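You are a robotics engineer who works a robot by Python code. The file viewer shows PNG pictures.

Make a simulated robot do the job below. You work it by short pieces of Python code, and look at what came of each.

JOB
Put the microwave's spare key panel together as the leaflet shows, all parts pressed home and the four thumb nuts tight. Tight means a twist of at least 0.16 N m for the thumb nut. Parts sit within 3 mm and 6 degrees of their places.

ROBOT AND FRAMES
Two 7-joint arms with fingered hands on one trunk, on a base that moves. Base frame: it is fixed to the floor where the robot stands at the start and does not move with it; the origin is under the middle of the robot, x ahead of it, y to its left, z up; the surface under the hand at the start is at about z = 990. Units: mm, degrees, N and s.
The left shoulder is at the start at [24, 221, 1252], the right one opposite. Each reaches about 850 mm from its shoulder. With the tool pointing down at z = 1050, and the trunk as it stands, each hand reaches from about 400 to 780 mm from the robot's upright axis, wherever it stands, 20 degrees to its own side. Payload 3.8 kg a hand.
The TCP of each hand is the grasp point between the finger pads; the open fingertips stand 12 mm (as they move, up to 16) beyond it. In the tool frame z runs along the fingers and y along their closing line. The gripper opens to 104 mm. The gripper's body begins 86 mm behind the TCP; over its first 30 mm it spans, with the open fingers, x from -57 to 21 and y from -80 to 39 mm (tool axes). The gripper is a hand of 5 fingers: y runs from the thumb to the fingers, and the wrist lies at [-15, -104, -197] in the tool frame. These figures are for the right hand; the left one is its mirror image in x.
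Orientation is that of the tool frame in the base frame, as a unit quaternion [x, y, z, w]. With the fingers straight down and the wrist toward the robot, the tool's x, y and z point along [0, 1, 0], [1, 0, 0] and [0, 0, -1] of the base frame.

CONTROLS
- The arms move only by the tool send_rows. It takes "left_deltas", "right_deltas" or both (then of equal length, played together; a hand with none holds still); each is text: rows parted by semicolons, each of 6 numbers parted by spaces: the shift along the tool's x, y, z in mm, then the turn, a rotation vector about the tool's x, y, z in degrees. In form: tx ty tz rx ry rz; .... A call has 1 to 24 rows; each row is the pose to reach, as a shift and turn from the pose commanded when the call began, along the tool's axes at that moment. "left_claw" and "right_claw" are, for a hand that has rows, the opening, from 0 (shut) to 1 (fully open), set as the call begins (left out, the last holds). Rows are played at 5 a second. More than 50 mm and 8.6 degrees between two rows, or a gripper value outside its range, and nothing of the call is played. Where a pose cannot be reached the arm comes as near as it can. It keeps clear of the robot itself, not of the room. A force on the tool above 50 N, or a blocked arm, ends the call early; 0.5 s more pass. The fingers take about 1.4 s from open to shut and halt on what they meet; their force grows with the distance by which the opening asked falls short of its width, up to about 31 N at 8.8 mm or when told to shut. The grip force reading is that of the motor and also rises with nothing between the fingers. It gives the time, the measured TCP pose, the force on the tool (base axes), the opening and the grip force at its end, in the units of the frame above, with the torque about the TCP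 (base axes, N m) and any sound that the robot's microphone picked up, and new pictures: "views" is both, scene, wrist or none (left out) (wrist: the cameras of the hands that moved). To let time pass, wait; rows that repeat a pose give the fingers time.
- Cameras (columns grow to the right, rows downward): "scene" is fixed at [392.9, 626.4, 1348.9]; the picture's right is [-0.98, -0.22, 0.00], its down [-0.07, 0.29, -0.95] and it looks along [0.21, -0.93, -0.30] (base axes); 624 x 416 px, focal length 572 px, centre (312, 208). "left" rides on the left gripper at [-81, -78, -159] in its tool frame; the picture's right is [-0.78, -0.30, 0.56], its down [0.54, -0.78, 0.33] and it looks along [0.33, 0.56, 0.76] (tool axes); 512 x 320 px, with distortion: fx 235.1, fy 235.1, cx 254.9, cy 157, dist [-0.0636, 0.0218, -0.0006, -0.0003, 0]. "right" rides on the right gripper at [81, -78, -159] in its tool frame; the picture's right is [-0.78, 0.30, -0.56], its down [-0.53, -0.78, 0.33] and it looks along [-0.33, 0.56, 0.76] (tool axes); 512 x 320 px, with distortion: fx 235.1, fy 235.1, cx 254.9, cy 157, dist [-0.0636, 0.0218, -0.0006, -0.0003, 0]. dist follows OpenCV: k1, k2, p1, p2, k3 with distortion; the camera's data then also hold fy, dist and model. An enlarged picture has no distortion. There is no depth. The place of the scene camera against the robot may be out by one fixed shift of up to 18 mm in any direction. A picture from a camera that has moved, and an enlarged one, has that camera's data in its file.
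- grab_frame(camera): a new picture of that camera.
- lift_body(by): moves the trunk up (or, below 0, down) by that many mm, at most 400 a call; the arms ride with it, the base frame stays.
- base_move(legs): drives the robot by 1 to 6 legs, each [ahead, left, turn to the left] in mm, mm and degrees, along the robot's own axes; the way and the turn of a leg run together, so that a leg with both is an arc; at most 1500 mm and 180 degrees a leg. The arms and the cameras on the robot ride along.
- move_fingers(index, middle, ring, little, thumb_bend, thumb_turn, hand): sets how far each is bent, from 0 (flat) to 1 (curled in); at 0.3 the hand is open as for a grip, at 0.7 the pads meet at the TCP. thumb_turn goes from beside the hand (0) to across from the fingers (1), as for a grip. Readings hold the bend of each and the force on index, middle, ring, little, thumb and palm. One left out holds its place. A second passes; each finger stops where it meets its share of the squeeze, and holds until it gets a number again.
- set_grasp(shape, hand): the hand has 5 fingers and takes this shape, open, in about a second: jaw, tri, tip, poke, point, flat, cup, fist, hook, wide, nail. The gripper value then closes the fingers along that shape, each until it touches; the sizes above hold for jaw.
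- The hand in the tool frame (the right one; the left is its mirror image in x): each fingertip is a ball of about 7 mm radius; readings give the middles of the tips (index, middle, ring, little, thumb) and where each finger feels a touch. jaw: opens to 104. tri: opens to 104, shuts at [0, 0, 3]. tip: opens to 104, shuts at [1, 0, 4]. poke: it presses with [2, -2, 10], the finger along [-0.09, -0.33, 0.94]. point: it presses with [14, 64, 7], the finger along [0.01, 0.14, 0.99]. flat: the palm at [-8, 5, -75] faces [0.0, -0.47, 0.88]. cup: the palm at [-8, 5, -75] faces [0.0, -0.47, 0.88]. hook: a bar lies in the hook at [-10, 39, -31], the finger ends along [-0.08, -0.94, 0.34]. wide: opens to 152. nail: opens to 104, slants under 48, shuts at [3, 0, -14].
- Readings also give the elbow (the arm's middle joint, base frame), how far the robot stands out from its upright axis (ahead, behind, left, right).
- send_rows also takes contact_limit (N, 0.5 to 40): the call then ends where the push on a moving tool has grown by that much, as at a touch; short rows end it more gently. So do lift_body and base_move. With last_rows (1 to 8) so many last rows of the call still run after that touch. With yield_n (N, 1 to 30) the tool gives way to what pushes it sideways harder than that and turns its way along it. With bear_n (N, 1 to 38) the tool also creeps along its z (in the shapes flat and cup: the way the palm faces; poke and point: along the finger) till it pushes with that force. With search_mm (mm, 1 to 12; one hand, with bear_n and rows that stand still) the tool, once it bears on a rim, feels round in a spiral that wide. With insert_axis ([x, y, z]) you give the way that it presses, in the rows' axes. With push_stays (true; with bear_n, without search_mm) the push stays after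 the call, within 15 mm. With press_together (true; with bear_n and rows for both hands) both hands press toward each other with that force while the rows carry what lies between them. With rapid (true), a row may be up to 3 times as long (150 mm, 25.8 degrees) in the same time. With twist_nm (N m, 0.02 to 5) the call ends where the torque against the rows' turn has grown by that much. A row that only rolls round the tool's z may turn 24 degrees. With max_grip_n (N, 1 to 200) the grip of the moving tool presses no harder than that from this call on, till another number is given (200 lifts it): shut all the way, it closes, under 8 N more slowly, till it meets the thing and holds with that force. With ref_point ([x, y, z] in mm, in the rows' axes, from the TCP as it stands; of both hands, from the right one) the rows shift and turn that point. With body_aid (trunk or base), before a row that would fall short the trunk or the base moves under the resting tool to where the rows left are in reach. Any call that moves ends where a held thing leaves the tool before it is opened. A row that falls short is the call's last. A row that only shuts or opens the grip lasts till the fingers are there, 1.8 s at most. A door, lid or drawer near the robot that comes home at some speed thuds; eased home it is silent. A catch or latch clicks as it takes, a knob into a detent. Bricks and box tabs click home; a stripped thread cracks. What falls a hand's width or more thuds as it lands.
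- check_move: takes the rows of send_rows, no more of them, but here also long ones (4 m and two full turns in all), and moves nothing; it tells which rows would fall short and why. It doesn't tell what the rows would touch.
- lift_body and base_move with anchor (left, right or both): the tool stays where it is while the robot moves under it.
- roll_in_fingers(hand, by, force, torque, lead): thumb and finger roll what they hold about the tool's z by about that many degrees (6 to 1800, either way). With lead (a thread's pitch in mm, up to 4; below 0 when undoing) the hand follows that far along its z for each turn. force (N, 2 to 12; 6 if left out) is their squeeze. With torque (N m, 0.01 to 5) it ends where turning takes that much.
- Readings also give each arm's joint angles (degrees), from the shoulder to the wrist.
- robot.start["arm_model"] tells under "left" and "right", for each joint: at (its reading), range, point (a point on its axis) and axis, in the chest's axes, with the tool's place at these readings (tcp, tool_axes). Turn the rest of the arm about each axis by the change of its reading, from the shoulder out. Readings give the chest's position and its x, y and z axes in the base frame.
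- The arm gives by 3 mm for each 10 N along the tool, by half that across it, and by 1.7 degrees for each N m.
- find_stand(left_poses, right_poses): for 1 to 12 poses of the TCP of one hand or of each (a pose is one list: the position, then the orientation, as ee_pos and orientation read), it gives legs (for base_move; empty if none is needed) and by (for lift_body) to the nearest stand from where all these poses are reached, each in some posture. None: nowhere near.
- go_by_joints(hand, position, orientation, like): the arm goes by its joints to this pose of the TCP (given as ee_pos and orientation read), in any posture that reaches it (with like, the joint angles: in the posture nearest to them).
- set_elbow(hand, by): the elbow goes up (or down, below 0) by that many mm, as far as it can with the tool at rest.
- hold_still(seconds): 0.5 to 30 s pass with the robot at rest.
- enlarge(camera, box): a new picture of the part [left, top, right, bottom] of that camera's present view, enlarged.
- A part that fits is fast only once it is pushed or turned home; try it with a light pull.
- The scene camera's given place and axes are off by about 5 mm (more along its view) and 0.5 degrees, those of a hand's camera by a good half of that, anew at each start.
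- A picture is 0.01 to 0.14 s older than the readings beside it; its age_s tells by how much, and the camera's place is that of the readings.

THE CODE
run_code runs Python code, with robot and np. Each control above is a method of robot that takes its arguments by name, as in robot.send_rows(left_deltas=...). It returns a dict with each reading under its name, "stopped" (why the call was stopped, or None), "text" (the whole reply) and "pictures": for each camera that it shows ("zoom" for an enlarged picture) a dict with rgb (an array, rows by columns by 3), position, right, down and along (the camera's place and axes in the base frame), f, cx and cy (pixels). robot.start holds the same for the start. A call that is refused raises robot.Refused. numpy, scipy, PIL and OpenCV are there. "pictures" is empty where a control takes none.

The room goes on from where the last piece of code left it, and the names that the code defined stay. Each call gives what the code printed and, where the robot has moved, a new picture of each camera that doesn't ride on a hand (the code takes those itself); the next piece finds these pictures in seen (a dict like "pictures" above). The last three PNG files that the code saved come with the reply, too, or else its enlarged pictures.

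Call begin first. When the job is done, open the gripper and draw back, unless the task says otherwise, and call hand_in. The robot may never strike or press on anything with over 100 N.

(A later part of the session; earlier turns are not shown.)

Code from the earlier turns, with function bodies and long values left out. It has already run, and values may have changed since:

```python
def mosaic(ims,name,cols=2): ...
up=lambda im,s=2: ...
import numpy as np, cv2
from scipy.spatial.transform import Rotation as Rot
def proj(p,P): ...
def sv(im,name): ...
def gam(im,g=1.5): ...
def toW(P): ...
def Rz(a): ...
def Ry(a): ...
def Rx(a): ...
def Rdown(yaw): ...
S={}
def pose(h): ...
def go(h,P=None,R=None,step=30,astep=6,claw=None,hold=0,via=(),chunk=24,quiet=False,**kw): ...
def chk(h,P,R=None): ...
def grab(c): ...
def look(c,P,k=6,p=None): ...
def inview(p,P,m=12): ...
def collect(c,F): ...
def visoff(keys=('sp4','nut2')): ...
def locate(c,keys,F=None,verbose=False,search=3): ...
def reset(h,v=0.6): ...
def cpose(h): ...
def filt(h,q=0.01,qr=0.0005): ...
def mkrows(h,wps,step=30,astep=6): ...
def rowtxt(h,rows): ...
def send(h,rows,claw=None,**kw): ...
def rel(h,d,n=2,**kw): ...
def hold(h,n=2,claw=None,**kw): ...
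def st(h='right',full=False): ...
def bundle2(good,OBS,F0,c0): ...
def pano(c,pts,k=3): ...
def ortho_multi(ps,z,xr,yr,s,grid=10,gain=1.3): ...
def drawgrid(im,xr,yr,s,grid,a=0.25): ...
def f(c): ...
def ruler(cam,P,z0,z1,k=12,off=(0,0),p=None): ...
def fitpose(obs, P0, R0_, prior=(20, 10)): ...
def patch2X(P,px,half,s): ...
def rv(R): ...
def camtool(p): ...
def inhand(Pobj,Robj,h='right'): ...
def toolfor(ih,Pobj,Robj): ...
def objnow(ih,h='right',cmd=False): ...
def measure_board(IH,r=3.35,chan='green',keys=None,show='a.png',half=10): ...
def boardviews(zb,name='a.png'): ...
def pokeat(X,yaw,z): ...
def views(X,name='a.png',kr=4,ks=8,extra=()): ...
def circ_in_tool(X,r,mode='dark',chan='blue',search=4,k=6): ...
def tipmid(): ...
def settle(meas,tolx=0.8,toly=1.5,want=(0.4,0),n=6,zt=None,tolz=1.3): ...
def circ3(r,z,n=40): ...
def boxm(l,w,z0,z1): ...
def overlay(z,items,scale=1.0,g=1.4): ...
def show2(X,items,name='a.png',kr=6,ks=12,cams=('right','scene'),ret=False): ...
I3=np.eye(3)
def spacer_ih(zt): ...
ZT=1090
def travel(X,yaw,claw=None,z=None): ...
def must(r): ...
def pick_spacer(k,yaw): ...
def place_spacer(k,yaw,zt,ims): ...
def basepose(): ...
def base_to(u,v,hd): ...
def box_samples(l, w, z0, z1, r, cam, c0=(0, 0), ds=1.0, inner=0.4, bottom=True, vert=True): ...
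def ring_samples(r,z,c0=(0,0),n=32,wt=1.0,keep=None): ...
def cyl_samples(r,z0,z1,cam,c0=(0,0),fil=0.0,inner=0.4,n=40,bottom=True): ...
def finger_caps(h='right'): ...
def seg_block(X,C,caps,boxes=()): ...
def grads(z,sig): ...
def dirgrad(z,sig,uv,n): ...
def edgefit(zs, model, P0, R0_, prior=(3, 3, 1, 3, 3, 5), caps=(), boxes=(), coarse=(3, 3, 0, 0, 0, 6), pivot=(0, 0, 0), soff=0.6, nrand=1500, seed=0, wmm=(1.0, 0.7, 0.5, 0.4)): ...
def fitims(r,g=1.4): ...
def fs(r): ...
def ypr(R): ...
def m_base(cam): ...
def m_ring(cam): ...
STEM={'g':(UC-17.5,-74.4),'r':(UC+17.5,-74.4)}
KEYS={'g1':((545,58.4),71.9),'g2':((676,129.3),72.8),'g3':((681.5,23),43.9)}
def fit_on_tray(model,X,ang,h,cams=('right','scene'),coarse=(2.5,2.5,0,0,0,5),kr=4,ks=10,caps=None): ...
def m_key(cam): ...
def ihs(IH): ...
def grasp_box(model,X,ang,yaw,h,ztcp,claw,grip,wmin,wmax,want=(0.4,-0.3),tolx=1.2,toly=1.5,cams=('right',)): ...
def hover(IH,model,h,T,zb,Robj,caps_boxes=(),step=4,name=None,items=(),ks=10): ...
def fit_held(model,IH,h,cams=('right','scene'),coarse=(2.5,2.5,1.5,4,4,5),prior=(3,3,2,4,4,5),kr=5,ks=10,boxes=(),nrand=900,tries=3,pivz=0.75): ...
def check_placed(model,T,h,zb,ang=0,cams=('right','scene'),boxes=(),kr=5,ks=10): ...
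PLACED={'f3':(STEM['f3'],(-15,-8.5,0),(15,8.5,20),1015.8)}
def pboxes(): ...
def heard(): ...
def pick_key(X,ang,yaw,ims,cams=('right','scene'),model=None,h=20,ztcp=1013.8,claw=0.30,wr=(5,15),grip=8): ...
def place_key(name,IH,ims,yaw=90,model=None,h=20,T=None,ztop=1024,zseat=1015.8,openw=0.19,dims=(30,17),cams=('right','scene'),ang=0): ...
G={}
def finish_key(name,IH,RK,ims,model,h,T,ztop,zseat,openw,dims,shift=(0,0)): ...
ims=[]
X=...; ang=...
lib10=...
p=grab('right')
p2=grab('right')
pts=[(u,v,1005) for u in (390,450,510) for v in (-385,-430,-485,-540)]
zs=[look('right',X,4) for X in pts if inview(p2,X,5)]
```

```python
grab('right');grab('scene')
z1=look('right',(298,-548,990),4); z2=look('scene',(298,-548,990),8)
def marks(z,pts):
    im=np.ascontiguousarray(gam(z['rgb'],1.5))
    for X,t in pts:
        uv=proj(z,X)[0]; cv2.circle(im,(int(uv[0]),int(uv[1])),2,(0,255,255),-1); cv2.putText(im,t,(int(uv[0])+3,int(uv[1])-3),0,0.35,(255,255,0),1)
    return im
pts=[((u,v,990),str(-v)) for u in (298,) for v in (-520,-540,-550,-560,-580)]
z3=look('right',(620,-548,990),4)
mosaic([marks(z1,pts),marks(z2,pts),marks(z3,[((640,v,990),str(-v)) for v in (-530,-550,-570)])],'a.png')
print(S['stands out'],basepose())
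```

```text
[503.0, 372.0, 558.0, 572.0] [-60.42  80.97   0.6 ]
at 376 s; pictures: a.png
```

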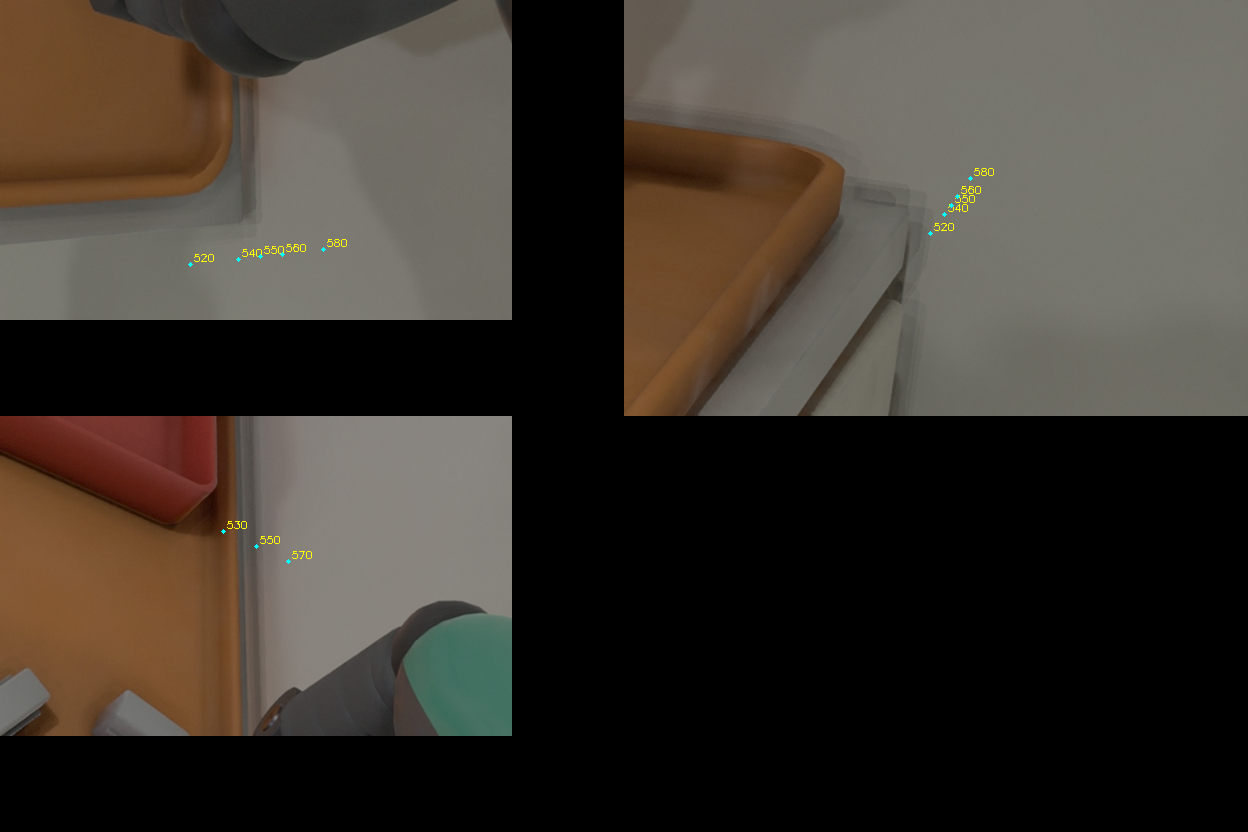

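```python
def vmin(u=400):
    b=basepose(); return b[1]-S['stands out'][3]+np.radians(b[2])*u
KEYS.update({'g4':((398,-384),171.5),'g5':((503,-419.5),138.0),'g6':((510.5,-477.5),69.5),'red':((449,-497),97.7),'green':((390,-478),68)})
go('right',(420,-280,1100),30,step=35,astep=7); print(vmin(0))
print(chk('right',(398,-384,1014),81.5))
go('right',(398,-290,1090),81.5,step=30,astep=7); print(vmin(),S['right_joint angles'])
for v in (-320,-340,-355,-365,-375,-384):
    if vmin()<-522: break
    go('right',(398,v,1090),81.5,step=10,contact_limit=5); print(vmin(),S['right_joint angles'])
```

```text
r t=379 p=[ 421.7 -279.7 1100.1] (-cmd [1.  0.2 0.1]) yaw=30.1 z=[ 0.1 -0.3] F=[-0.6  0.8 -0.1] M=[-0.02 -0.04 -0.01] w=30.2 g=0.1 elb=[  30. -423. 1217.] stop=None
-492.03033274786117
every row is in reach
right fingertips at the last pose, as now bent (base frame): [[247.0, -479.0, 1009.0], [241.0, -505.0, 1060.0], [254.0, -517.0, 1068.0], [263.0, -523.0, 1075.0], [224.0, -520.0, 1010.0]]
r t=381 p=[ 399.  -289.6 1090.1] (-cmd [0.7 0.2 0.1]) yaw=81.4 z=[ 0.  -0.2] F=[ 0.1  0.1 -0.6] M=[0.02 0.02 0.  ] w=30.2 g=0.2 elb=[  86. -398. 1180.] stop=None
-457.8415425430748 [48.4, 64.1, -24.2, 84.0, 104.4, -98.9, -66.2]
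r t=382 p=[ 397.9 -320.3 1088. ] (-cmd [-0.1 -0.2 -1.5]) yaw=81.3 z=[-0.1 -0.1] F=[-0.1  0.2  0.2] M=[ 0.01 -0.01 -0.04] w=30.2 g=0.1 elb=[  83. -396. 1182.] stop=None
-477.8415425430748 [49.1, 64.8, -23.7, 79.2, 104.2, -101.3, -70.4]
r t=384 p=[ 396.2 -340.  1089.1] (-cmd [-1.4 -0.  -0.7]) yaw=81.3 z=[-0.1 -0.1] F=[-0.4 -0.7 -0.6] M=[ 0.   -0.01 -0.02] w=30.2 g=0.1 elb=[  83. -400. 1185.] stop=None
-496.8415425430748 [50.0, 65.2, -23.4, 75.8, 103.8, -103.1, -73.3]
r t=385 p=[ 396.6 -353.9 1089.6] (-cmd [-1.1  0.9 -0.3]) yaw=81.7 z=[0.2 0.1] F=[-0.4  0.  -0.5] M=[ 0.   -0.01 -0.01] w=30.2 g=0.0 elb=[  92. -398. 1187.] stop=None
-510.8415425430748 [51.3, 64.7, -23.6, 72.3, 103.0, -104.6, -76.4]
r t=386 p=[ 396.8 -364.5 1090.2] (-cmd [-1.   0.4  0.2]) yaw=81.6 z=[0.1 0. ] F=[-0.3  0.5  0.4] M=[-0.02  0.02  0.  ] w=30.2 g=0.0 elb=[  90. -398. 1186.] stop=None
-520.8415425430748 [52.8, 64.3, -23.9, 69.6, 102.0, -106.0, -77.9]
r t=387 p=[ 396.5 -374.8 1089.2] (-cmd [-1.3  0.1 -0.7]) yaw=81.5 z=[0.1 0. ] F=[ 0.4 -0.4 -0.6] M=[-0.04  0.    0.  ] w=30.2 g=0.0 elb=[  96. -396. 1188.] stop=None
-530.8415425430748 [53.7, 64.1, -24.1, 67.4, 101.2, -106.9, -79.6]
at 387 s; pictures: scene
```

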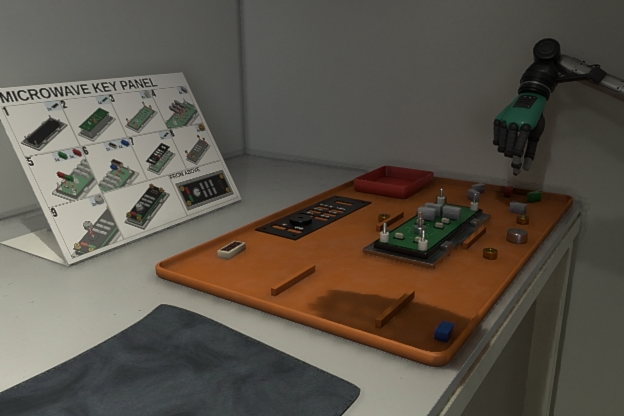

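```python
go('right',(398,-330,1090),81.5,step=20,quiet=True)
BALL=np.array([0.4,-0.3,3.3])
def Rg(yaw,ty=0,tx=0): return Rdown(yaw)@Rx(tx)@Ry(-ty)
def pick_key(X,ang,yaw,ims,model=None,h=20,zball=1011.0,claw=0.30,wr=(5,15),grip=8,ty=0,tx=0,tolx=1.2,toly=1.5,wall=False,xoff=0.0):
    model=model or m_key; d=yaw-ang; cams=('right',)
    def tcp(X,yaw,z): R=Rg(yaw,ty,tx); return np.array([X[0],X[1],z])+Rdown(yaw)[:,0]*xoff-R@BALL,R
    P,R=tcp(X,yaw,zball+22)
    if wall:
        travel(P+[0,45,0],R,claw=claw); v0=vmin()
        for dv in (30,15,0):
            assert vmin()>-517 or (vmin()>-523 and False), vmin()
            must(go('right',[P[0],P[1]+dv,ZT],R,step=8,contact_limit=5,quiet=True))
        print('   vmin',vmin())
    else: travel(P,R,claw=claw)
    must(go('right',P,R,step=12 if wall else 20,hold=1,quiet=True,**(dict(contact_limit=5) if wall else {})))
    r=fit_on_tray(model,X,ang,h,cams=cams,coarse=(3,3,0,0,0,6)); print('   on tray',fs(r)); ims+=fitims(r)[:1]
    assert r['inl']>0.55
    X=r['P'][:2]; a=ang+r['x'][5]; yaw=a+d; P,R=tcp(X,yaw,zball); info={}
    must(go('right',P,R,step=3,contact_limit=4,hold=1)); Ry0=Rdown(yaw)
    for i in range(6):
        r=fit_on_tray(model,X,a,h,cams=cams,coarse=(2.5,2.5,0,0,0,2)); p,Rn=pose('right')
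        e=Ry0.T@(r['P']+Ry0[:,0]*xoff-(p+Rn@BALL)); ez=(p+Rn@BALL)[2]-zball; print('   settle',e[:2].round(1),round(ez,1))
        if (abs(e[0])<tolx and abs(e[1])<toly and abs(ez)<1.3) or i==5: break
        pc,Rc=cpose('right'); dd=Ry0@np.array([e[0],e[1],0])*0.35
        send('right',[(pc+dd+[0,0,1.5],Rc),(pc+dd,Rc),(pc+dd,Rc)],contact_limit=5)
    IH=inhand(r['P'],r['R']); print('   before closing',ihs(IH),'inl %.2f'%r['inl'],'vmin',round(vmin()))
    hold('right',6,claw=0.0,max_grip_n=grip); st('right')
    assert wr[0]<S['right_gripper_width']<wr[1]
    p,_=cpose('right')
    go('right',p+[0,0,12],None,step=4,quiet=True); go('right',(p[0],p[1]+(25 if wall else 0),1065),None,step=15,hold=1,quiet=True)
    assert wr[0]<S['right_gripper_width']<wr[1]
    r=fit_held(model,IH,h,cams=('right',),coarse=(2.5,2.5,1.5,6,6,6)); print('   held',ihs(r['IH']),'inl %.2f'%r['inl']); ims+=fitims(r)[:1]
    assert r['inl']>0.55
    return r['IH']
print('wrist offset',Rg(81.5,25,3)@[-15,-104,-197],Rg(81.5)@[-15,-104,-197],Rg(81.5,25,-3)@[-15,-104,-197])
for k,ty in (('g4',25),('g5',25),('g6',20),('red',25),('green',20)):
    X,a=KEYS[k]; print(k,chk('right',(X[0],X[1],1014),Rg(a-90,ty)).split('\n')[0],Rg(a-90,ty)@[-15,-104,-197]+[X[0],X[1],1014])
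for k in ('n2','f1','n1','g','r'):
    print(k,chk('right',(*STEM[k],1036),Rg(90,25)).split('\n')[0])
```

```text
wrist offset [-82.82 -82.85 190.07] [  -0.54 -105.07  197.  ] [ -85.68 -101.99  179.19]
g4 every row is in reach [ 313.73 -476.56 1198.88]
g5 every row is in reach [ 381.64 -450.17 1198.88]
g6 every row is in reach [ 431.75 -391.17 1204.25]
red every row is in reach [ 336.6  -441.9  1198.88]
green every row is in reach [ 313.53 -389.64 1204.25]
n2 every row is in reach
f1 every row is in reach
n1 every row is in reach
g every row is in reach
r every row is in reach
at 388 s; pictures: scene
```

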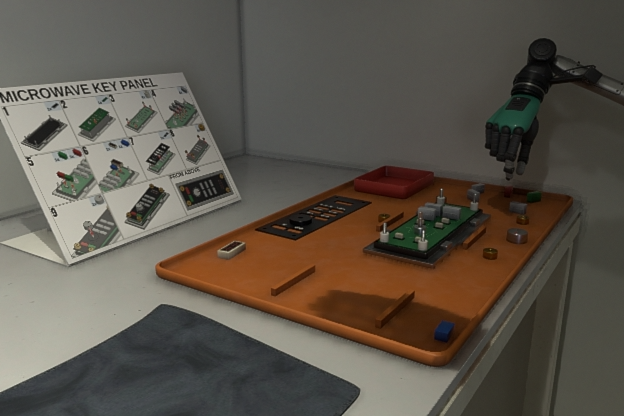

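```python
for k in STEM: STEM[k]=(STEM[k][0]+0.2,STEM[k][1]+0.6)
ims=[]; G['shift']=(0,1.5,0.5)
try:
    X,ang=KEYS['g4']; IH=pick_key(X,ang,ang-90,ims,ty=25,tx=3,wall=True,xoff=-1.0); print(place_key('n2',IH,ims,openw=0.15))
finally: mosaic(ims,'a.png')
```

```text
vmin -523.8415425430748
   on tray P=[ 398.33 -383.7   994.09] rot=[170.3  -0.   -0. ] inl=0.73 n=173 rms=0.10 off=[0. 0. 0.]
r t=398 p=[ 399.9 -383.  1014.5] (-cmd [1.3 0.2 0.3]) yaw=80.5 z=[23.3 -6.6] F=[-0.2  0.6  0.5] M=[ 0.01 -0.03 -0.01] w=30.3 g=0.0 elb=[  -8. -434. 1270.] stop=None
   settle [ 1.6 -1.2] 0.4
   settle [-0.8  0.5] 0.6
   before closing t=[ 8.   1.2 19.2] up=[-24.   -2.9] turn=1.0 inl 0.81 vmin -524
r t=402 p=[ 398.  -382.7 1014.3] (-cmd [0.1 0.8 0. ]) yaw=80.5 z=[23.3 -6.6] F=[-0.4  2.1  0.9] M=[ 0.01  0.03 -0.01] w=8.6 g=7.9 elb=[ -10. -432. 1268.] stop=None
   held t=[ 8.2  0.5 20.3] up=[-24.1   1.8] turn=1.4 inl 0.72
r t=408 p=[ 473.5 -188.9 1062.2] (-cmd [1.4 0.1 0.3]) yaw=91.1 z=[24.4  2.2] F=[-0.6 -0.7 -0.8] M=[ 0.02  0.02 -0.02] w=10.9 g=4.1 elb=[ 103. -376. 1141.] stop=None
   fit t=[10.   0.1 18.5] up=[-25.6  -0.5] turn=1.0 inl 0.73 n 242 | rel. target: hand [-0.5 -0.2  1.2] scene [-0.1 -0.3  2.1] [2.4 1.4 0.2]
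r t=409 p=[ 473.7 -189.  1048.2] (-cmd [ 0.2 -0.9  0.2]) yaw=91.0 z=[25.8 -0.1] F=[-1.3 -0.7  0.3] M=[ 0.   -0.01  0.01] w=10.9 g=3.7 elb=[  95. -377. 1140.] stop=None
   fit t=[ 9.3  0.1 18.6] up=[-24.6  -1.2] turn=1.8 inl 0.82 n 234 | rel. target: hand [ 1.  -1.2  0.4] scene [ 0.5 -1.5  0.3] [ 0.6 -1.3 -0.6]
r t=413 p=[ 473.6 -187.3 1040.8] (-cmd [0.2 0.3 1.3]) yaw=91.6 z=[24.9 -0.3] F=[-0.1 -0.5 -0.5] M=[-0.    0.04  0.02] w=11.3 g=4.0 elb=[  96. -375. 1138.] stop=None
   after lowering t=[ 8.2 -0.7 17.7] up=[-24.8  -0.5] turn=1.4 rel [ 1.1 -0.5  5.5] z scene 4.3 [-0.6 -0.1  0.3] inl 0.83
r t=416 p=[ 474.6 -188.1 1036. ] (-cmd [ 1.2 -0.4  4.3]) yaw=91.4 z=[25.1 -0.1] F=[-0.1 -0.9  8.1] M=[ 0.08 -0.    0.03] w=9.3 g=7.8 elb=[  97. -373. 1132.] stop=None
   | heard: snap
   sounds ['heard: snap'] [9.9, 0.0, 0.0, 0.0, 9.1, 0.1]
r t=419 p=[ 473.5 -185.2 1034.7] (-cmd [ 0.1  1.  -0.8]) yaw=91.4 z=[24.8 -0.2] F=[-0.5  1.4  3.3] M=[-0.06  0.01 -0.03] w=16.5 g=0.0 elb=[  99. -372. 1134.] stop=None
   q=[41.1, 55.8, -26.7, 94.9, 92.0, -74.3, -79.7] ff=[0.0, 0.1, 0.1, 0.0, 6.1, 0.0] tips=[[2.0, 14.2, 3.8], [-8.5, -1.9, -57.9], [-25.2, -3.2, -65.8], [-37.1, -5.6, -69.7], [0.8, -14.8, 2.2]]
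r t=420 p=[ 473.6 -185.9 1043.9] (-cmd [ 0.1  0.2 -0.5]) yaw=91.4 z=[24.7  0.1] F=[-0.1 -0.  -0.5] M=[-0.01 -0.01  0.02] w=16.5 g=0.1 elb=[  99. -375. 1137.] stop=None
   placed: hand [0.2 0.4 0.9] scene [-0.3  0.   0.9] rot [0.2 0.4 0. ] inl 0.83
True
at 422 s; pictures: scene, a.png
```

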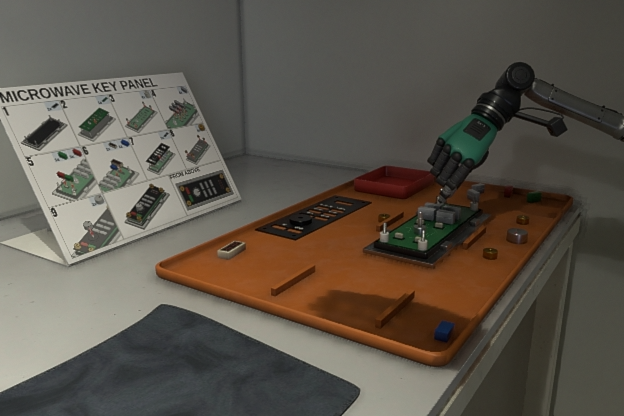

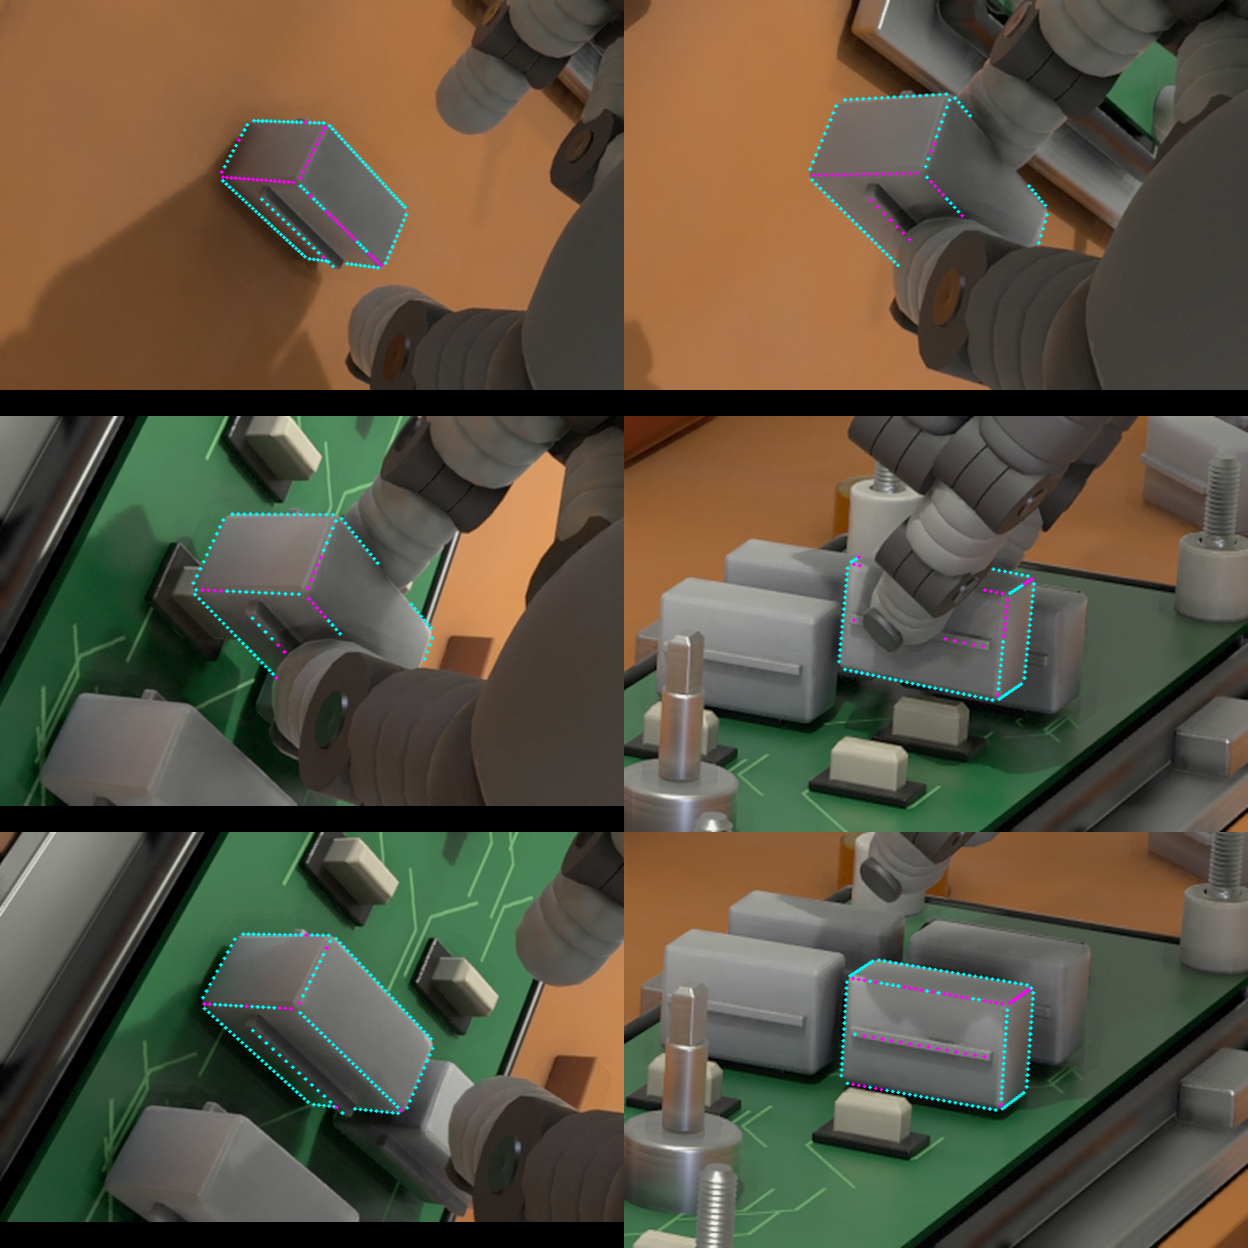

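```python
ims=[]; G['shift']=(0,2.0,0.5)
try:
    X,ang=KEYS['g5']; IH=pick_key(X,ang,ang-90,ims,ty=25,tx=0,wall=True,xoff=-1.0); print(place_key('f1',IH,ims,openw=0.15))
finally: mosaic(ims,'a.png')
```

```text
vmin -494.8415425430748
   on tray P=[ 500.48 -422.11  993.94] rot=[138.6  -0.   -0. ] inl=0.92 n=173 rms=0.10 off=[0. 0. 0.]
r t=432 p=[ 501.3 -421.1 1015.1] (-cmd [0.5 0.6 0.8]) yaw=48.9 z=[ 18.5 -15.8] F=[ 0.  -0.6  0.6] M=[ 0.05  0.01 -0.02] w=31.2 g=0.0 elb=[  56. -404. 1167.] stop=None
   settle [-0.5  0.9] 0.9
   before closing t=[ 8.3  0.5 18.8] up=[-24.4   0.3] turn=0.5 inl 0.89 vmin -504
r t=435 p=[ 501.3 -421.  1015.6] (-cmd [0.4 0.6 1.1]) yaw=48.9 z=[ 18.5 -15.8] F=[ 0.  -0.1  1.3] M=[-0.03 -0.01 -0.02] w=9.3 g=5.5 elb=[  56. -404. 1167.] stop=None
   held t=[ 8.4 -1.9 20.9] up=[-24.    3.2] turn=2.7 inl 0.86
r t=441 p=[ 505.8 -158.3 1061.9] (-cmd [-0.6 -0.1 -0.5]) yaw=92.5 z=[24.1  4. ] F=[0.  0.2 0.6] M=[ 0.04 -0.01  0.02] w=7.5 g=3.7 elb=[ 138. -345. 1136.] stop=None
   fit t=[ 9.  -3.1 18. ] up=[-25.4   1.2] turn=1.7 inl 0.80 n 240 | rel. target: hand [-2.4 -1.5  1.6] scene [-3.2 -2.   1.7] [1.9 1.4 1.1]
r t=443 p=[ 507.1 -155.9 1048.8] (-cmd [-0.5  0.2  1.2]) yaw=91.5 z=[25.   1.8] F=[-0.6 -0.8 -0.1] M=[-0.01  0.03  0.  ] w=7.5 g=4.4 elb=[ 134. -345. 1132.] stop=None
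   fit t=[10.4 -3.1 18.3] up=[-24.4   3.1] turn=3.2 inl 0.77 n 244 | rel. target: hand [-1.9  0.3  0.7] scene [-2.3 -0.   0.4] [-1.9 -0.7 -1.4]
r t=447 p=[ 509.6 -158.2 1039.7] (-cmd [ 0.6 -1.1  0.4]) yaw=93.0 z=[24.3  4. ] F=[ 0.4 -0.4  0.1] M=[0.   0.   0.03] w=6.8 g=3.7 elb=[ 138. -343. 1127.] stop=None
   after lowering t=[11.  -2.4 18. ] up=[-24.4   1.2] turn=3.7 rel [-0.4 -0.7  2.9] z scene 2.5 [ 1.8  0.  -0.3] inl 0.80
r t=449 p=[ 508.8 -157.3 1035.9] (-cmd [-0.2 -0.7  2.6]) yaw=92.9 z=[24.6  3. ] F=[ 0.8 -0.7  6.1] M=[-0.    0.01 -0.03] w=8.2 g=8.2 elb=[ 135. -341. 1124.] stop=None
   | heard: snap
   sounds ['heard: snap'] [8.4, 0.1, 0.1, 0.1, 8.5, 0.0]
r t=451 p=[ 508.4 -153.6 1036.2] (-cmd [-0.5  1.  -0.1]) yaw=92.9 z=[24.4  2.8] F=[0.2 0.2 0.4] M=[-0.03 -0.01 -0.01] w=14.3 g=0.1 elb=[ 137. -342. 1127.] stop=None
   q=[48.3, 47.2, -30.3, 86.0, 90.0, -76.1, -81.4] ff=[0.0, 0.1, 0.0, 0.0, 5.9, 0.1] tips=[[1.1, 12.2, 4.1], [-7.9, -2.7, -57.8], [-25.1, -4.0, -64.6], [-36.3, -5.8, -69.7], [-0.1, -17.5, 2.7]]
r t=453 p=[ 509.  -155.4 1045. ] (-cmd [ 0.1 -0.7 -0.3]) yaw=93.0 z=[24.4  3. ] F=[-0.3  0.1  0.4] M=[-0.02  0.02  0.01] w=16.1 g=0.0 elb=[ 136. -343. 1127.] stop=None
   placed: hand [-0.5  0.7  1. ] scene [-1.3  0.1  0.9] rot [0.1 0.1 0.2] inl 0.80
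True
at 454 s; pictures: scene, a.png
```

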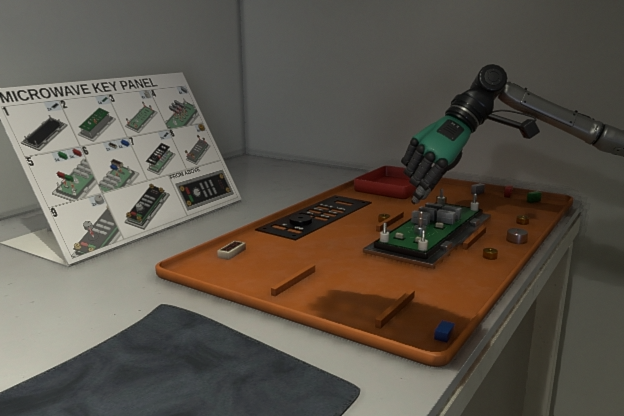

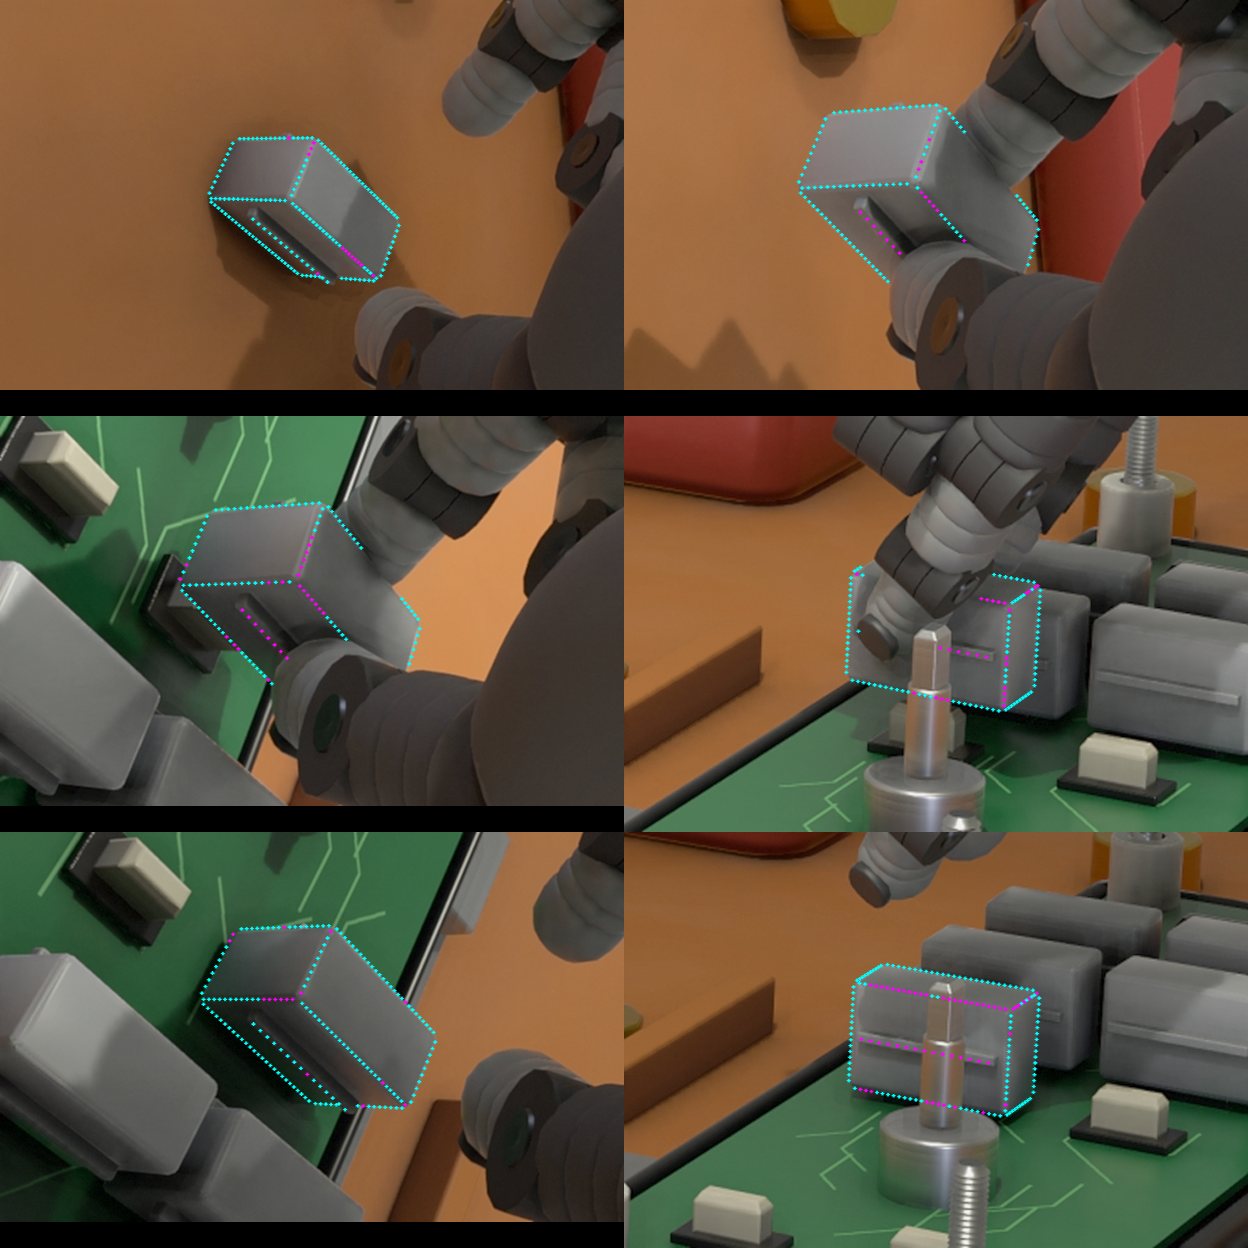

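```python
ims=[]; G['shift']=(0,2.0,0.5)
try:
    X,ang=KEYS['g6']; IH=pick_key(X,ang,ang-90,ims,ty=22,tx=0,wall=True,xoff=0.0); print(place_key('n1',IH,ims,openw=0.15,zseat=1016.3))
finally: mosaic(ims,'a.png')
```

```text
vmin -517.8415425430748
   on tray P=[ 508.35 -479.7   994.36] rot=[69.3 -0.  -0. ] inl=0.85 n=164 rms=0.08 off=[0. 0. 0.]
r t=467 p=[ 509.9 -479.1 1014.6] (-cmd [ 0.8 -0.1  0.3]) yaw=-20.4 z=[ -7.3 -20.5] F=[-0.3 -0.1 -0.1] M=[-0.04  0.   -0.02] w=31.6 g=0.0 elb=[ 107. -382. 1157.] stop=None
   settle [ 1.8 -0.2] 0.4
   settle [ 1.1 -0.6] 1.2
   before closing t=[ 8.3 -1.  19.6] up=[-21.7   0.2] turn=0.2 inl 0.91 vmin -521
r t=470 p=[ 509.4 -478.8 1015.1] (-cmd [-0.  -0.3  0.5]) yaw=-20.5 z=[ -7.5 -20.3] F=[0.4 0.5 1. ] M=[ 0.04 -0.01  0.03] w=11.8 g=7.9 elb=[ 109. -378. 1156.] stop=None
   held t=[10.3 -0.5 19. ] up=[-23.7   0.6] turn=-0.2 inl 0.73
r t=478 p=[ 473.6 -159.2 1062. ] (-cmd [-0.4 -0.4  0.3]) yaw=89.6 z=[23.6  0.4] F=[-0.4 -0.  -0.5] M=[ 0.01 -0.01  0.03] w=12.0 g=7.8 elb=[ 112. -366. 1140.] stop=None
   fit t=[10.  -2.6 18.5] up=[-22.9  -0.5] turn=-1.5 inl 0.78 n 239 | rel. target: hand [-0.6 -2.7  1. ] scene [-1.1 -3.1  1.2] [ 1.1 -0.7  1. ]
r t=479 p=[ 473.4 -156.2 1049.2] (-cmd [-0.9 -0.1  0.9]) yaw=88.6 z=[23.  -0.8] F=[ 0.  -0.1 -0.7] M=[ 0.01 -0.04 -0.03] w=12.0 g=8.4 elb=[ 113. -367. 1134.] stop=None
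   fit t=[ 9.7 -2.1 19.1] up=[-21.8   0.8] turn=-0.6 inl 0.82 n 239 | rel. target: hand [-0.6  0.4  0.8] scene [-1.   0.2  0.8] [-1.1 -1.3 -0.8]
r t=483 p=[ 476.1 -156.4 1039.3] (-cmd [ 1.2  0.4 -0.7]) yaw=89.5 z=[21.7  0.5] F=[-0.1 -0.4  0.1] M=[ 0.01 -0.01 -0.02] w=12.0 g=8.1 elb=[ 114. -362. 1134.] stop=None
   after lowering t=[10.7 -3.1 16.9] up=[-22.9   0.7] turn=-1.7 rel [-0.2 -0.4  3.3] z scene 3.4 [0.1 1.3 1. ] inl 0.81
r t=486 p=[ 475.2 -155.9 1036.2] (-cmd [0.5 0.9 3.1]) yaw=88.4 z=[22.8  0.2] F=[ 0.2 -0.7  4.5] M=[-0.    0.01  0.01] w=11.2 g=7.9 elb=[ 110. -366. 1132.] stop=None
   | heard: snap
   sounds ['heard: snap'] [7.2, 0.0, 0.1, 0.1, 8.0, 0.1]
r t=487 p=[ 474.9 -155.6 1037.2] (-cmd [ 0.2 -0.7  1.4]) yaw=88.5 z=[22.7  0.2] F=[ 0.2 -0.2  1.7] M=[-0.07 -0.01 -0.04] w=12.9 g=0.1 elb=[ 111. -365. 1130.] stop=None
   q=[43.5, 53.7, -29.7, 96.6, 89.8, -73.0, -71.7] ff=[0.1, 0.0, 0.0, 0.0, 4.1, 0.0] tips=[[1.0, 10.4, 3.5], [-7.8, -0.8, -58.2], [-24.6, -5.1, -66.5], [-36.9, -5.6, -70.5], [-0.5, -14.9, 2.6]]
r t=489 p=[ 474.9 -155.2 1046. ] (-cmd [ 0.2 -0.3  1. ]) yaw=88.6 z=[22.6  0.3] F=[ 0.3 -0.2 -0.8] M=[-0.01 -0.    0.03] w=15.1 g=0.1 elb=[ 110. -363. 1134.] stop=None
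   placed: hand [-0.3  1.5  0.5] scene [-0.7  1.1  0.4] rot [ 0.2  0.  -1.4] inl 0.83
True
at 491 s; pictures: scene, a.png
```

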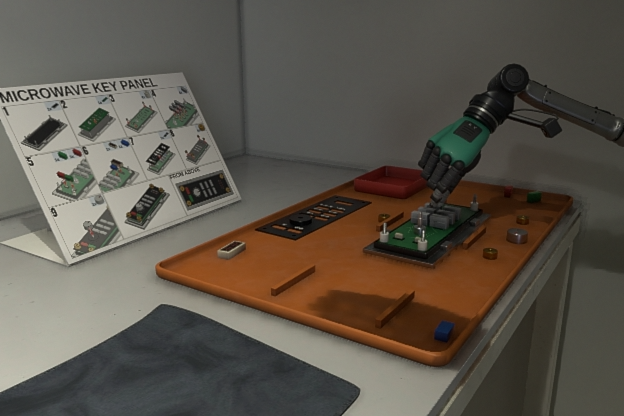

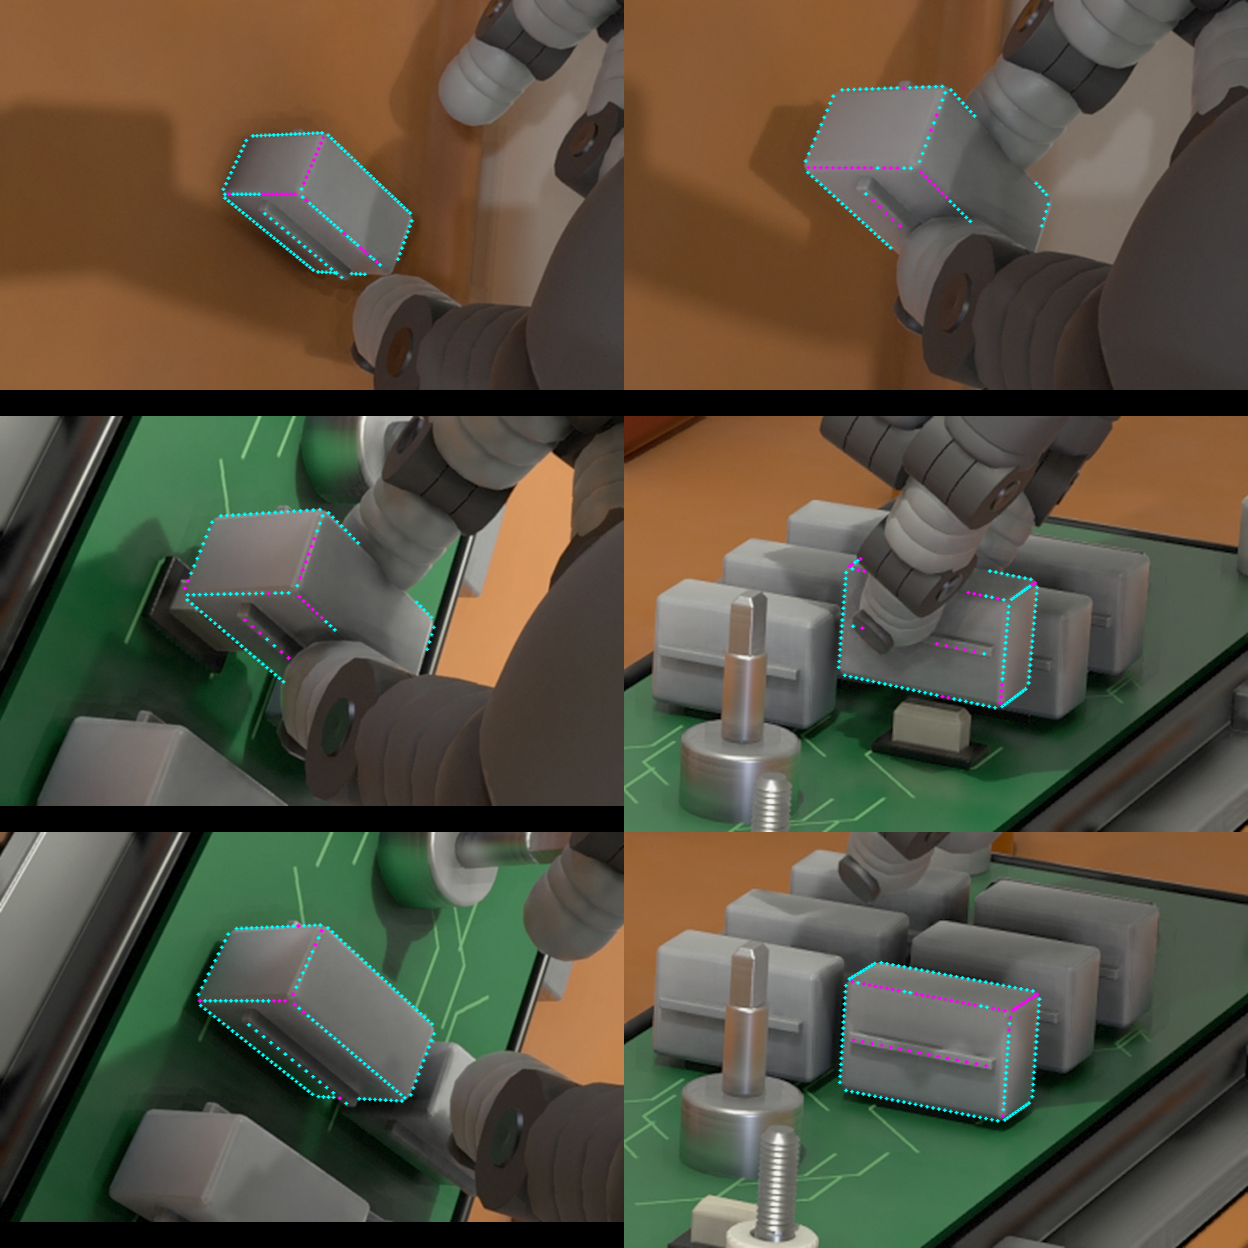

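```python
ims=[]; G['shift']=(0,0,0.5)
try:
    X,ang=KEYS['green']; IH=pick_key(X,ang,ang-90,ims,ty=20,tx=0,wall=True,xoff=-2.5); print(place_key('g',IH,ims,openw=0.16,zseat=1016.3))
finally: mosaic(ims,'a.png')
```

```text
vmin -521.8415425430748
   on tray P=[ 388.7  -480.36  994.16] rot=[62.8 -0.  -0. ] inl=0.83 n=161 rms=0.08 off=[0. 0. 0.]
r t=503 p=[ 387.9 -482.4 1013.4] (-cmd [-0.2 -0.3 -0.7]) yaw=-27.1 z=[ -9.2 -17.5] F=[-0.1  0.1 -0.6] M=[-0.02  0.02  0.  ] w=30.2 g=0.0 elb=[   2. -432. 1252.] stop=None
   settle [0.1 0.9] -0.8
   before closing t=[ 8.3  0.6 17.2] up=[-19.8  -0.3] turn=0.8 inl 0.88 vmin -525
r t=505 p=[ 387.8 -482.3 1013.9] (-cmd [-0.2 -0.2 -0.2]) yaw=-27.1 z=[ -9.3 -17.4] F=[ 0.3 -0.5  0.9] M=[ 0.02  0.02 -0.03] w=10.2 g=8.0 elb=[   2. -432. 1252.] stop=None
   held t=[10.3  0.4 21. ] up=[-21.6   0.4] turn=0.2 inl 0.78
r t=513 p=[ 474.7  -74.5 1064. ] (-cmd [ 0.2 -0.1  0.4]) yaw=90.0 z=[22.   0.2] F=[-0.  -0.2 -0.3] M=[0.   0.   0.03] w=9.1 g=3.8 elb=[ 151. -329. 1124.] stop=None
   fit t=[10.5  0.7 18.5] up=[-20.1  -1. ] turn=1.4 inl 0.80 n 239 | rel. target: hand [-0.6  0.1  2.9] scene [-2.3 -0.5  2.3] [ 1.3 -2.  -1.4]
r t=515 p=[ 477.4  -74.  1046.6] (-cmd [ 0.9  0.  -1. ]) yaw=91.2 z=[20.1 -0.4] F=[-0.7  0.2 -0.1] M=[0. 0. 0.] w=8.9 g=3.8 elb=[ 150. -324. 1121.] stop=None
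   fit t=[11.4  0.3 16.4] up=[-19.5   1.9] turn=1.9 inl 0.78 n 234 | rel. target: hand [-0.3 -0.3  0.3] scene [-1.3 -0.8  0.4] [-2.8 -0.7 -0.5]
r t=518 p=[ 476.3  -73.6 1039.2] (-cmd [-0.9  0.9  0.4]) yaw=91.8 z=[19.2  2.5] F=[0.4 0.7 0.1] M=[-0.01 -0.   -0.05] w=10.4 g=3.5 elb=[ 151. -326. 1122.] stop=None
   after lowering t=[10.9 -1.4 18.9] up=[-20.4   1. ] turn=-1.6 rel [-0.4 -0.5  1.4] z scene 1.6 [1.  1.3 3.3] inl 0.85
r t=521 p=[ 476.8  -75.  1037.1] (-cmd [-0.1 -0.5  3.3]) yaw=89.6 z=[20.5  1. ] F=[ 2.1 -1.1  5. ] M=[-0.01 -0.04  0.01] w=9.6 g=8.0 elb=[ 142. -331. 1120.] stop=None
   | heard: snap
   sounds ['heard: snap'] [8.2, 0.1, 0.1, 0.0, 8.4, 0.0]
r t=524 p=[ 476.6  -74.7 1035.1] (-cmd [-0.3 -0.1 -1. ]) yaw=89.6 z=[20.3  0.9] F=[ 0.4 -0.1 -0.2] M=[-0.01 -0.   -0.01] w=16.1 g=0.2 elb=[ 144. -332. 1120.] stop=None
   q=[49.0, 44.6, -36.4, 97.1, 83.0, -73.9, -62.2] ff=[0.1, 0.0, 0.0, 0.1, 0.0, 0.1] tips=[[0.4, 15.0, 3.5], [-9.0, -2.3, -48.9], [-25.3, -8.2, -57.2], [-35.1, -8.4, -62.8], [0.1, -15.8, 3.2]]
r t=525 p=[ 476.9  -74.8 1045. ] (-cmd [ 0.1 -0.2 -0.1]) yaw=89.6 z=[20.3  0.9] F=[-0.9 -0.  -0.2] M=[ 0.01 -0.03  0.  ] w=16.1 g=0.0 elb=[ 148. -329. 1123.] stop=None
   placed: hand [0.1 0.8 0.9] scene [-0.8  0.3  0.5] rot [ 0.4  0.1 -0.2] inl 0.75
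True
at 527 s; pictures: scene, a.png
```

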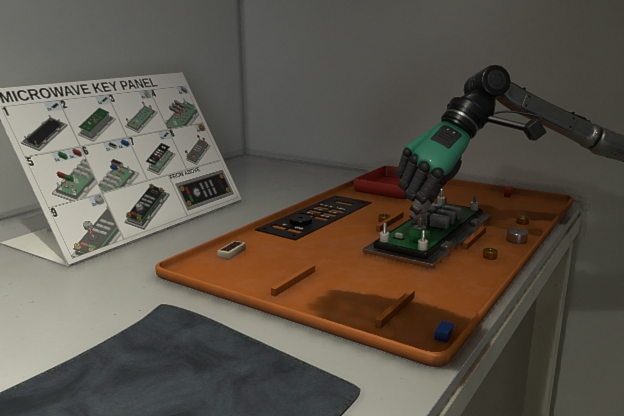

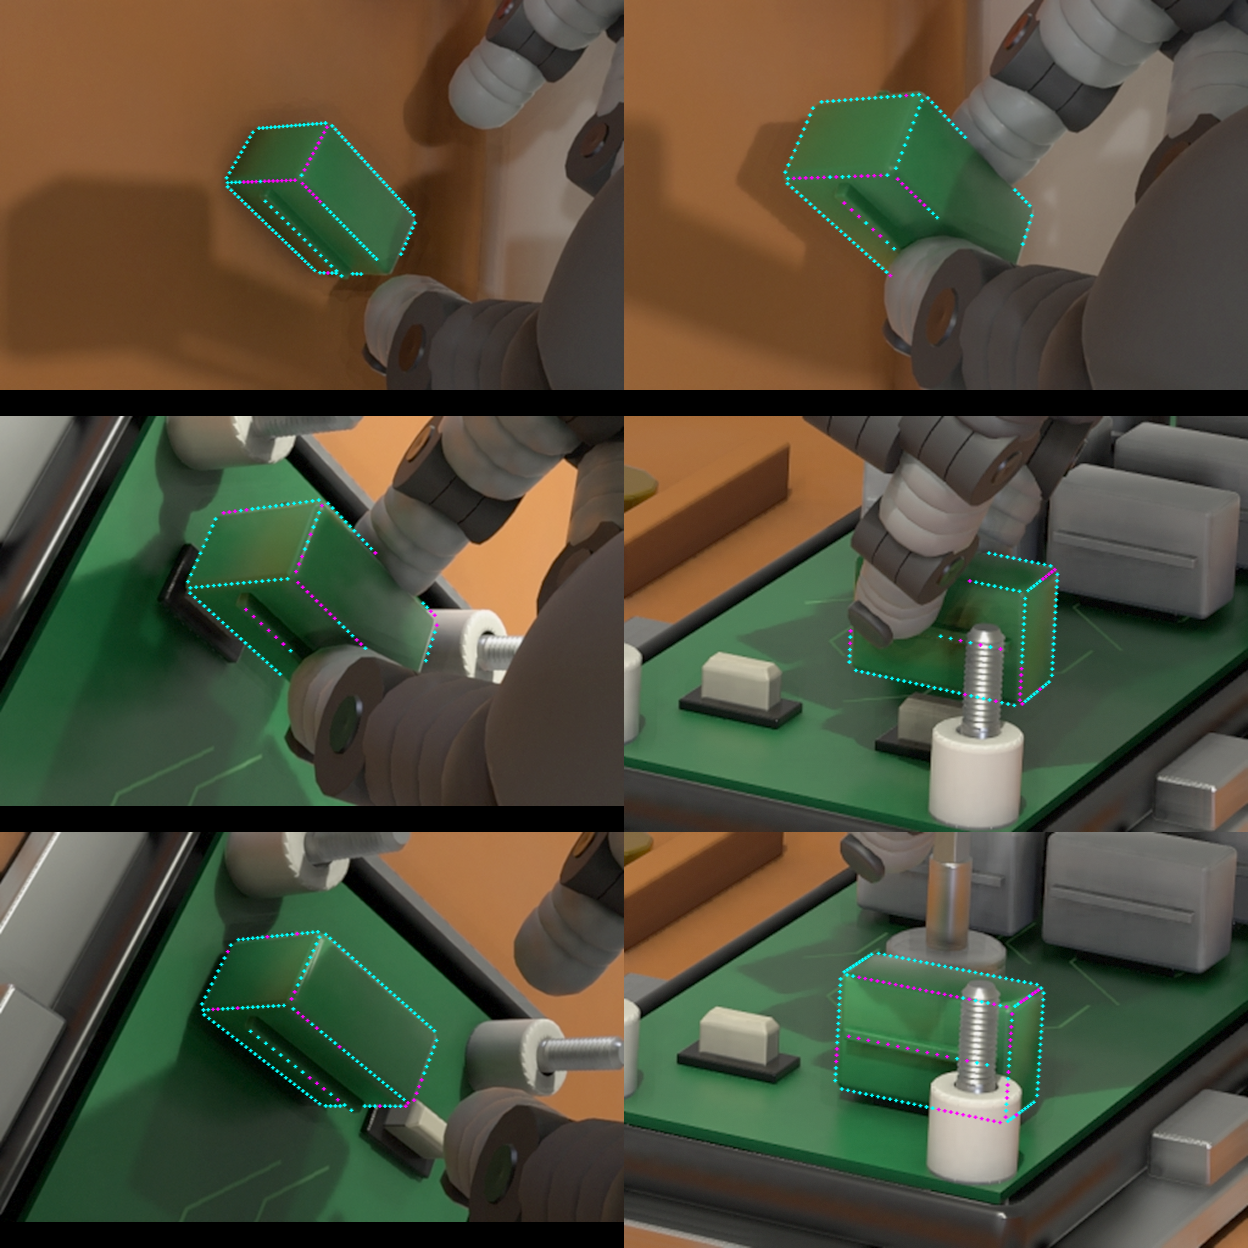

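```python
ims=[]; G['shift']=(0,0,0.5)
try:
    X,ang=(447.8,-498.5),97.7; IH=pick_key(X,ang,ang-90,ims,ty=30,tx=0,wall=True,xoff=2.0); print(place_key('r',IH,ims,openw=0.16,zseat=1016.3))
finally: mosaic(ims,'a.png')
```

```text
vmin -520.8415425430748
   on tray P=[ 448.41 -498.16  994.29] rot=[97.7  0.  -0. ] inl=0.86 n=173 rms=0.09 off=[0. 0. 0.]
r t=538 p=[ 449.2 -495.9 1014.5] (-cmd [ 0.8 -0.9  0.4]) yaw=7.7 z=[  3.9 -28.3] F=[-0.4  0.   0.5] M=[-0.01 -0.03  0.  ] w=30.1 g=0.1 elb=[   6. -429. 1230.] stop=None
   settle [ 2.3 -1.2] 0.4
   settle [1.7 1.6] 1.4
   settle [0.3 0.4] 1.0
   before closing t=[ 7.7  0.1 19.3] up=[-28.8  -0. ] turn=0.5 inl 0.88 vmin -520
r t=542 p=[ 448.4 -494.3 1015.4] (-cmd [-0.  -0.3  0.8]) yaw=7.7 z=[  3.8 -28.6] F=[-0.7 -1.   1.1] M=[-0.    0.03  0.04] w=8.3 g=3.5 elb=[   6. -431. 1230.] stop=None
   held t=[ 7.6 -1.9 23.6] up=[-28.7   2.2] turn=-0.8 inl 0.91
r t=550 p=[ 504.4  -72.5 1064.9] (-cmd [1.1 0.2 0.4]) yaw=89.5 z=[28.9  1.5] F=[ 0.  -0.4  0.2] M=[-0.02  0.03  0.03] w=7.6 g=3.6 elb=[ 147. -334. 1123.] stop=None
   fit t=[ 8.4 -1.8 19.5] up=[-29.3   2.2] turn=-0.1 inl 0.87 n 233 | rel. target: hand [-0.7  0.2  3.8] scene [-2.3 -0.7  3.3] [-0.2  0.5 -0.3]
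r t=551 p=[ 505.4  -71.3 1047.9] (-cmd [ 0.4  1.  -0.2]) yaw=89.9 z=[29.1  2.2] F=[0.7 0.7 0.5] M=[-0.01 -0.01  0.03] w=8.1 g=3.4 elb=[ 143. -334. 1119.] stop=None
   fit t=[ 7.5 -1.8 21.1] up=[-29.7   4. ] turn=4.5 inl 0.66 n 205 | rel. target: hand [ 1.9  1.7 -1.1] scene [3.7 1.4 1.2] [-1.4  0.7 -3.9]
r t=555 p=[ 503.9  -74.5 1041.7] (-cmd [ 0.1 -0.6  0.9]) yaw=93.6 z=[29.5  5.2] F=[-0.2  0.8  1.1] M=[ 0.    0.   -0.01] w=7.7 g=4.0 elb=[ 137. -334. 1115.] stop=None
   after lowering t=[ 8.  -1.3 19.8] up=[-25.1   0.4] turn=2.0 rel [-0.5 -0.3  4.2] z scene 4.4 [ 3.7 -5.1  1.6] inl 0.84
False
at 555 s; pictures: scene, a.png
```

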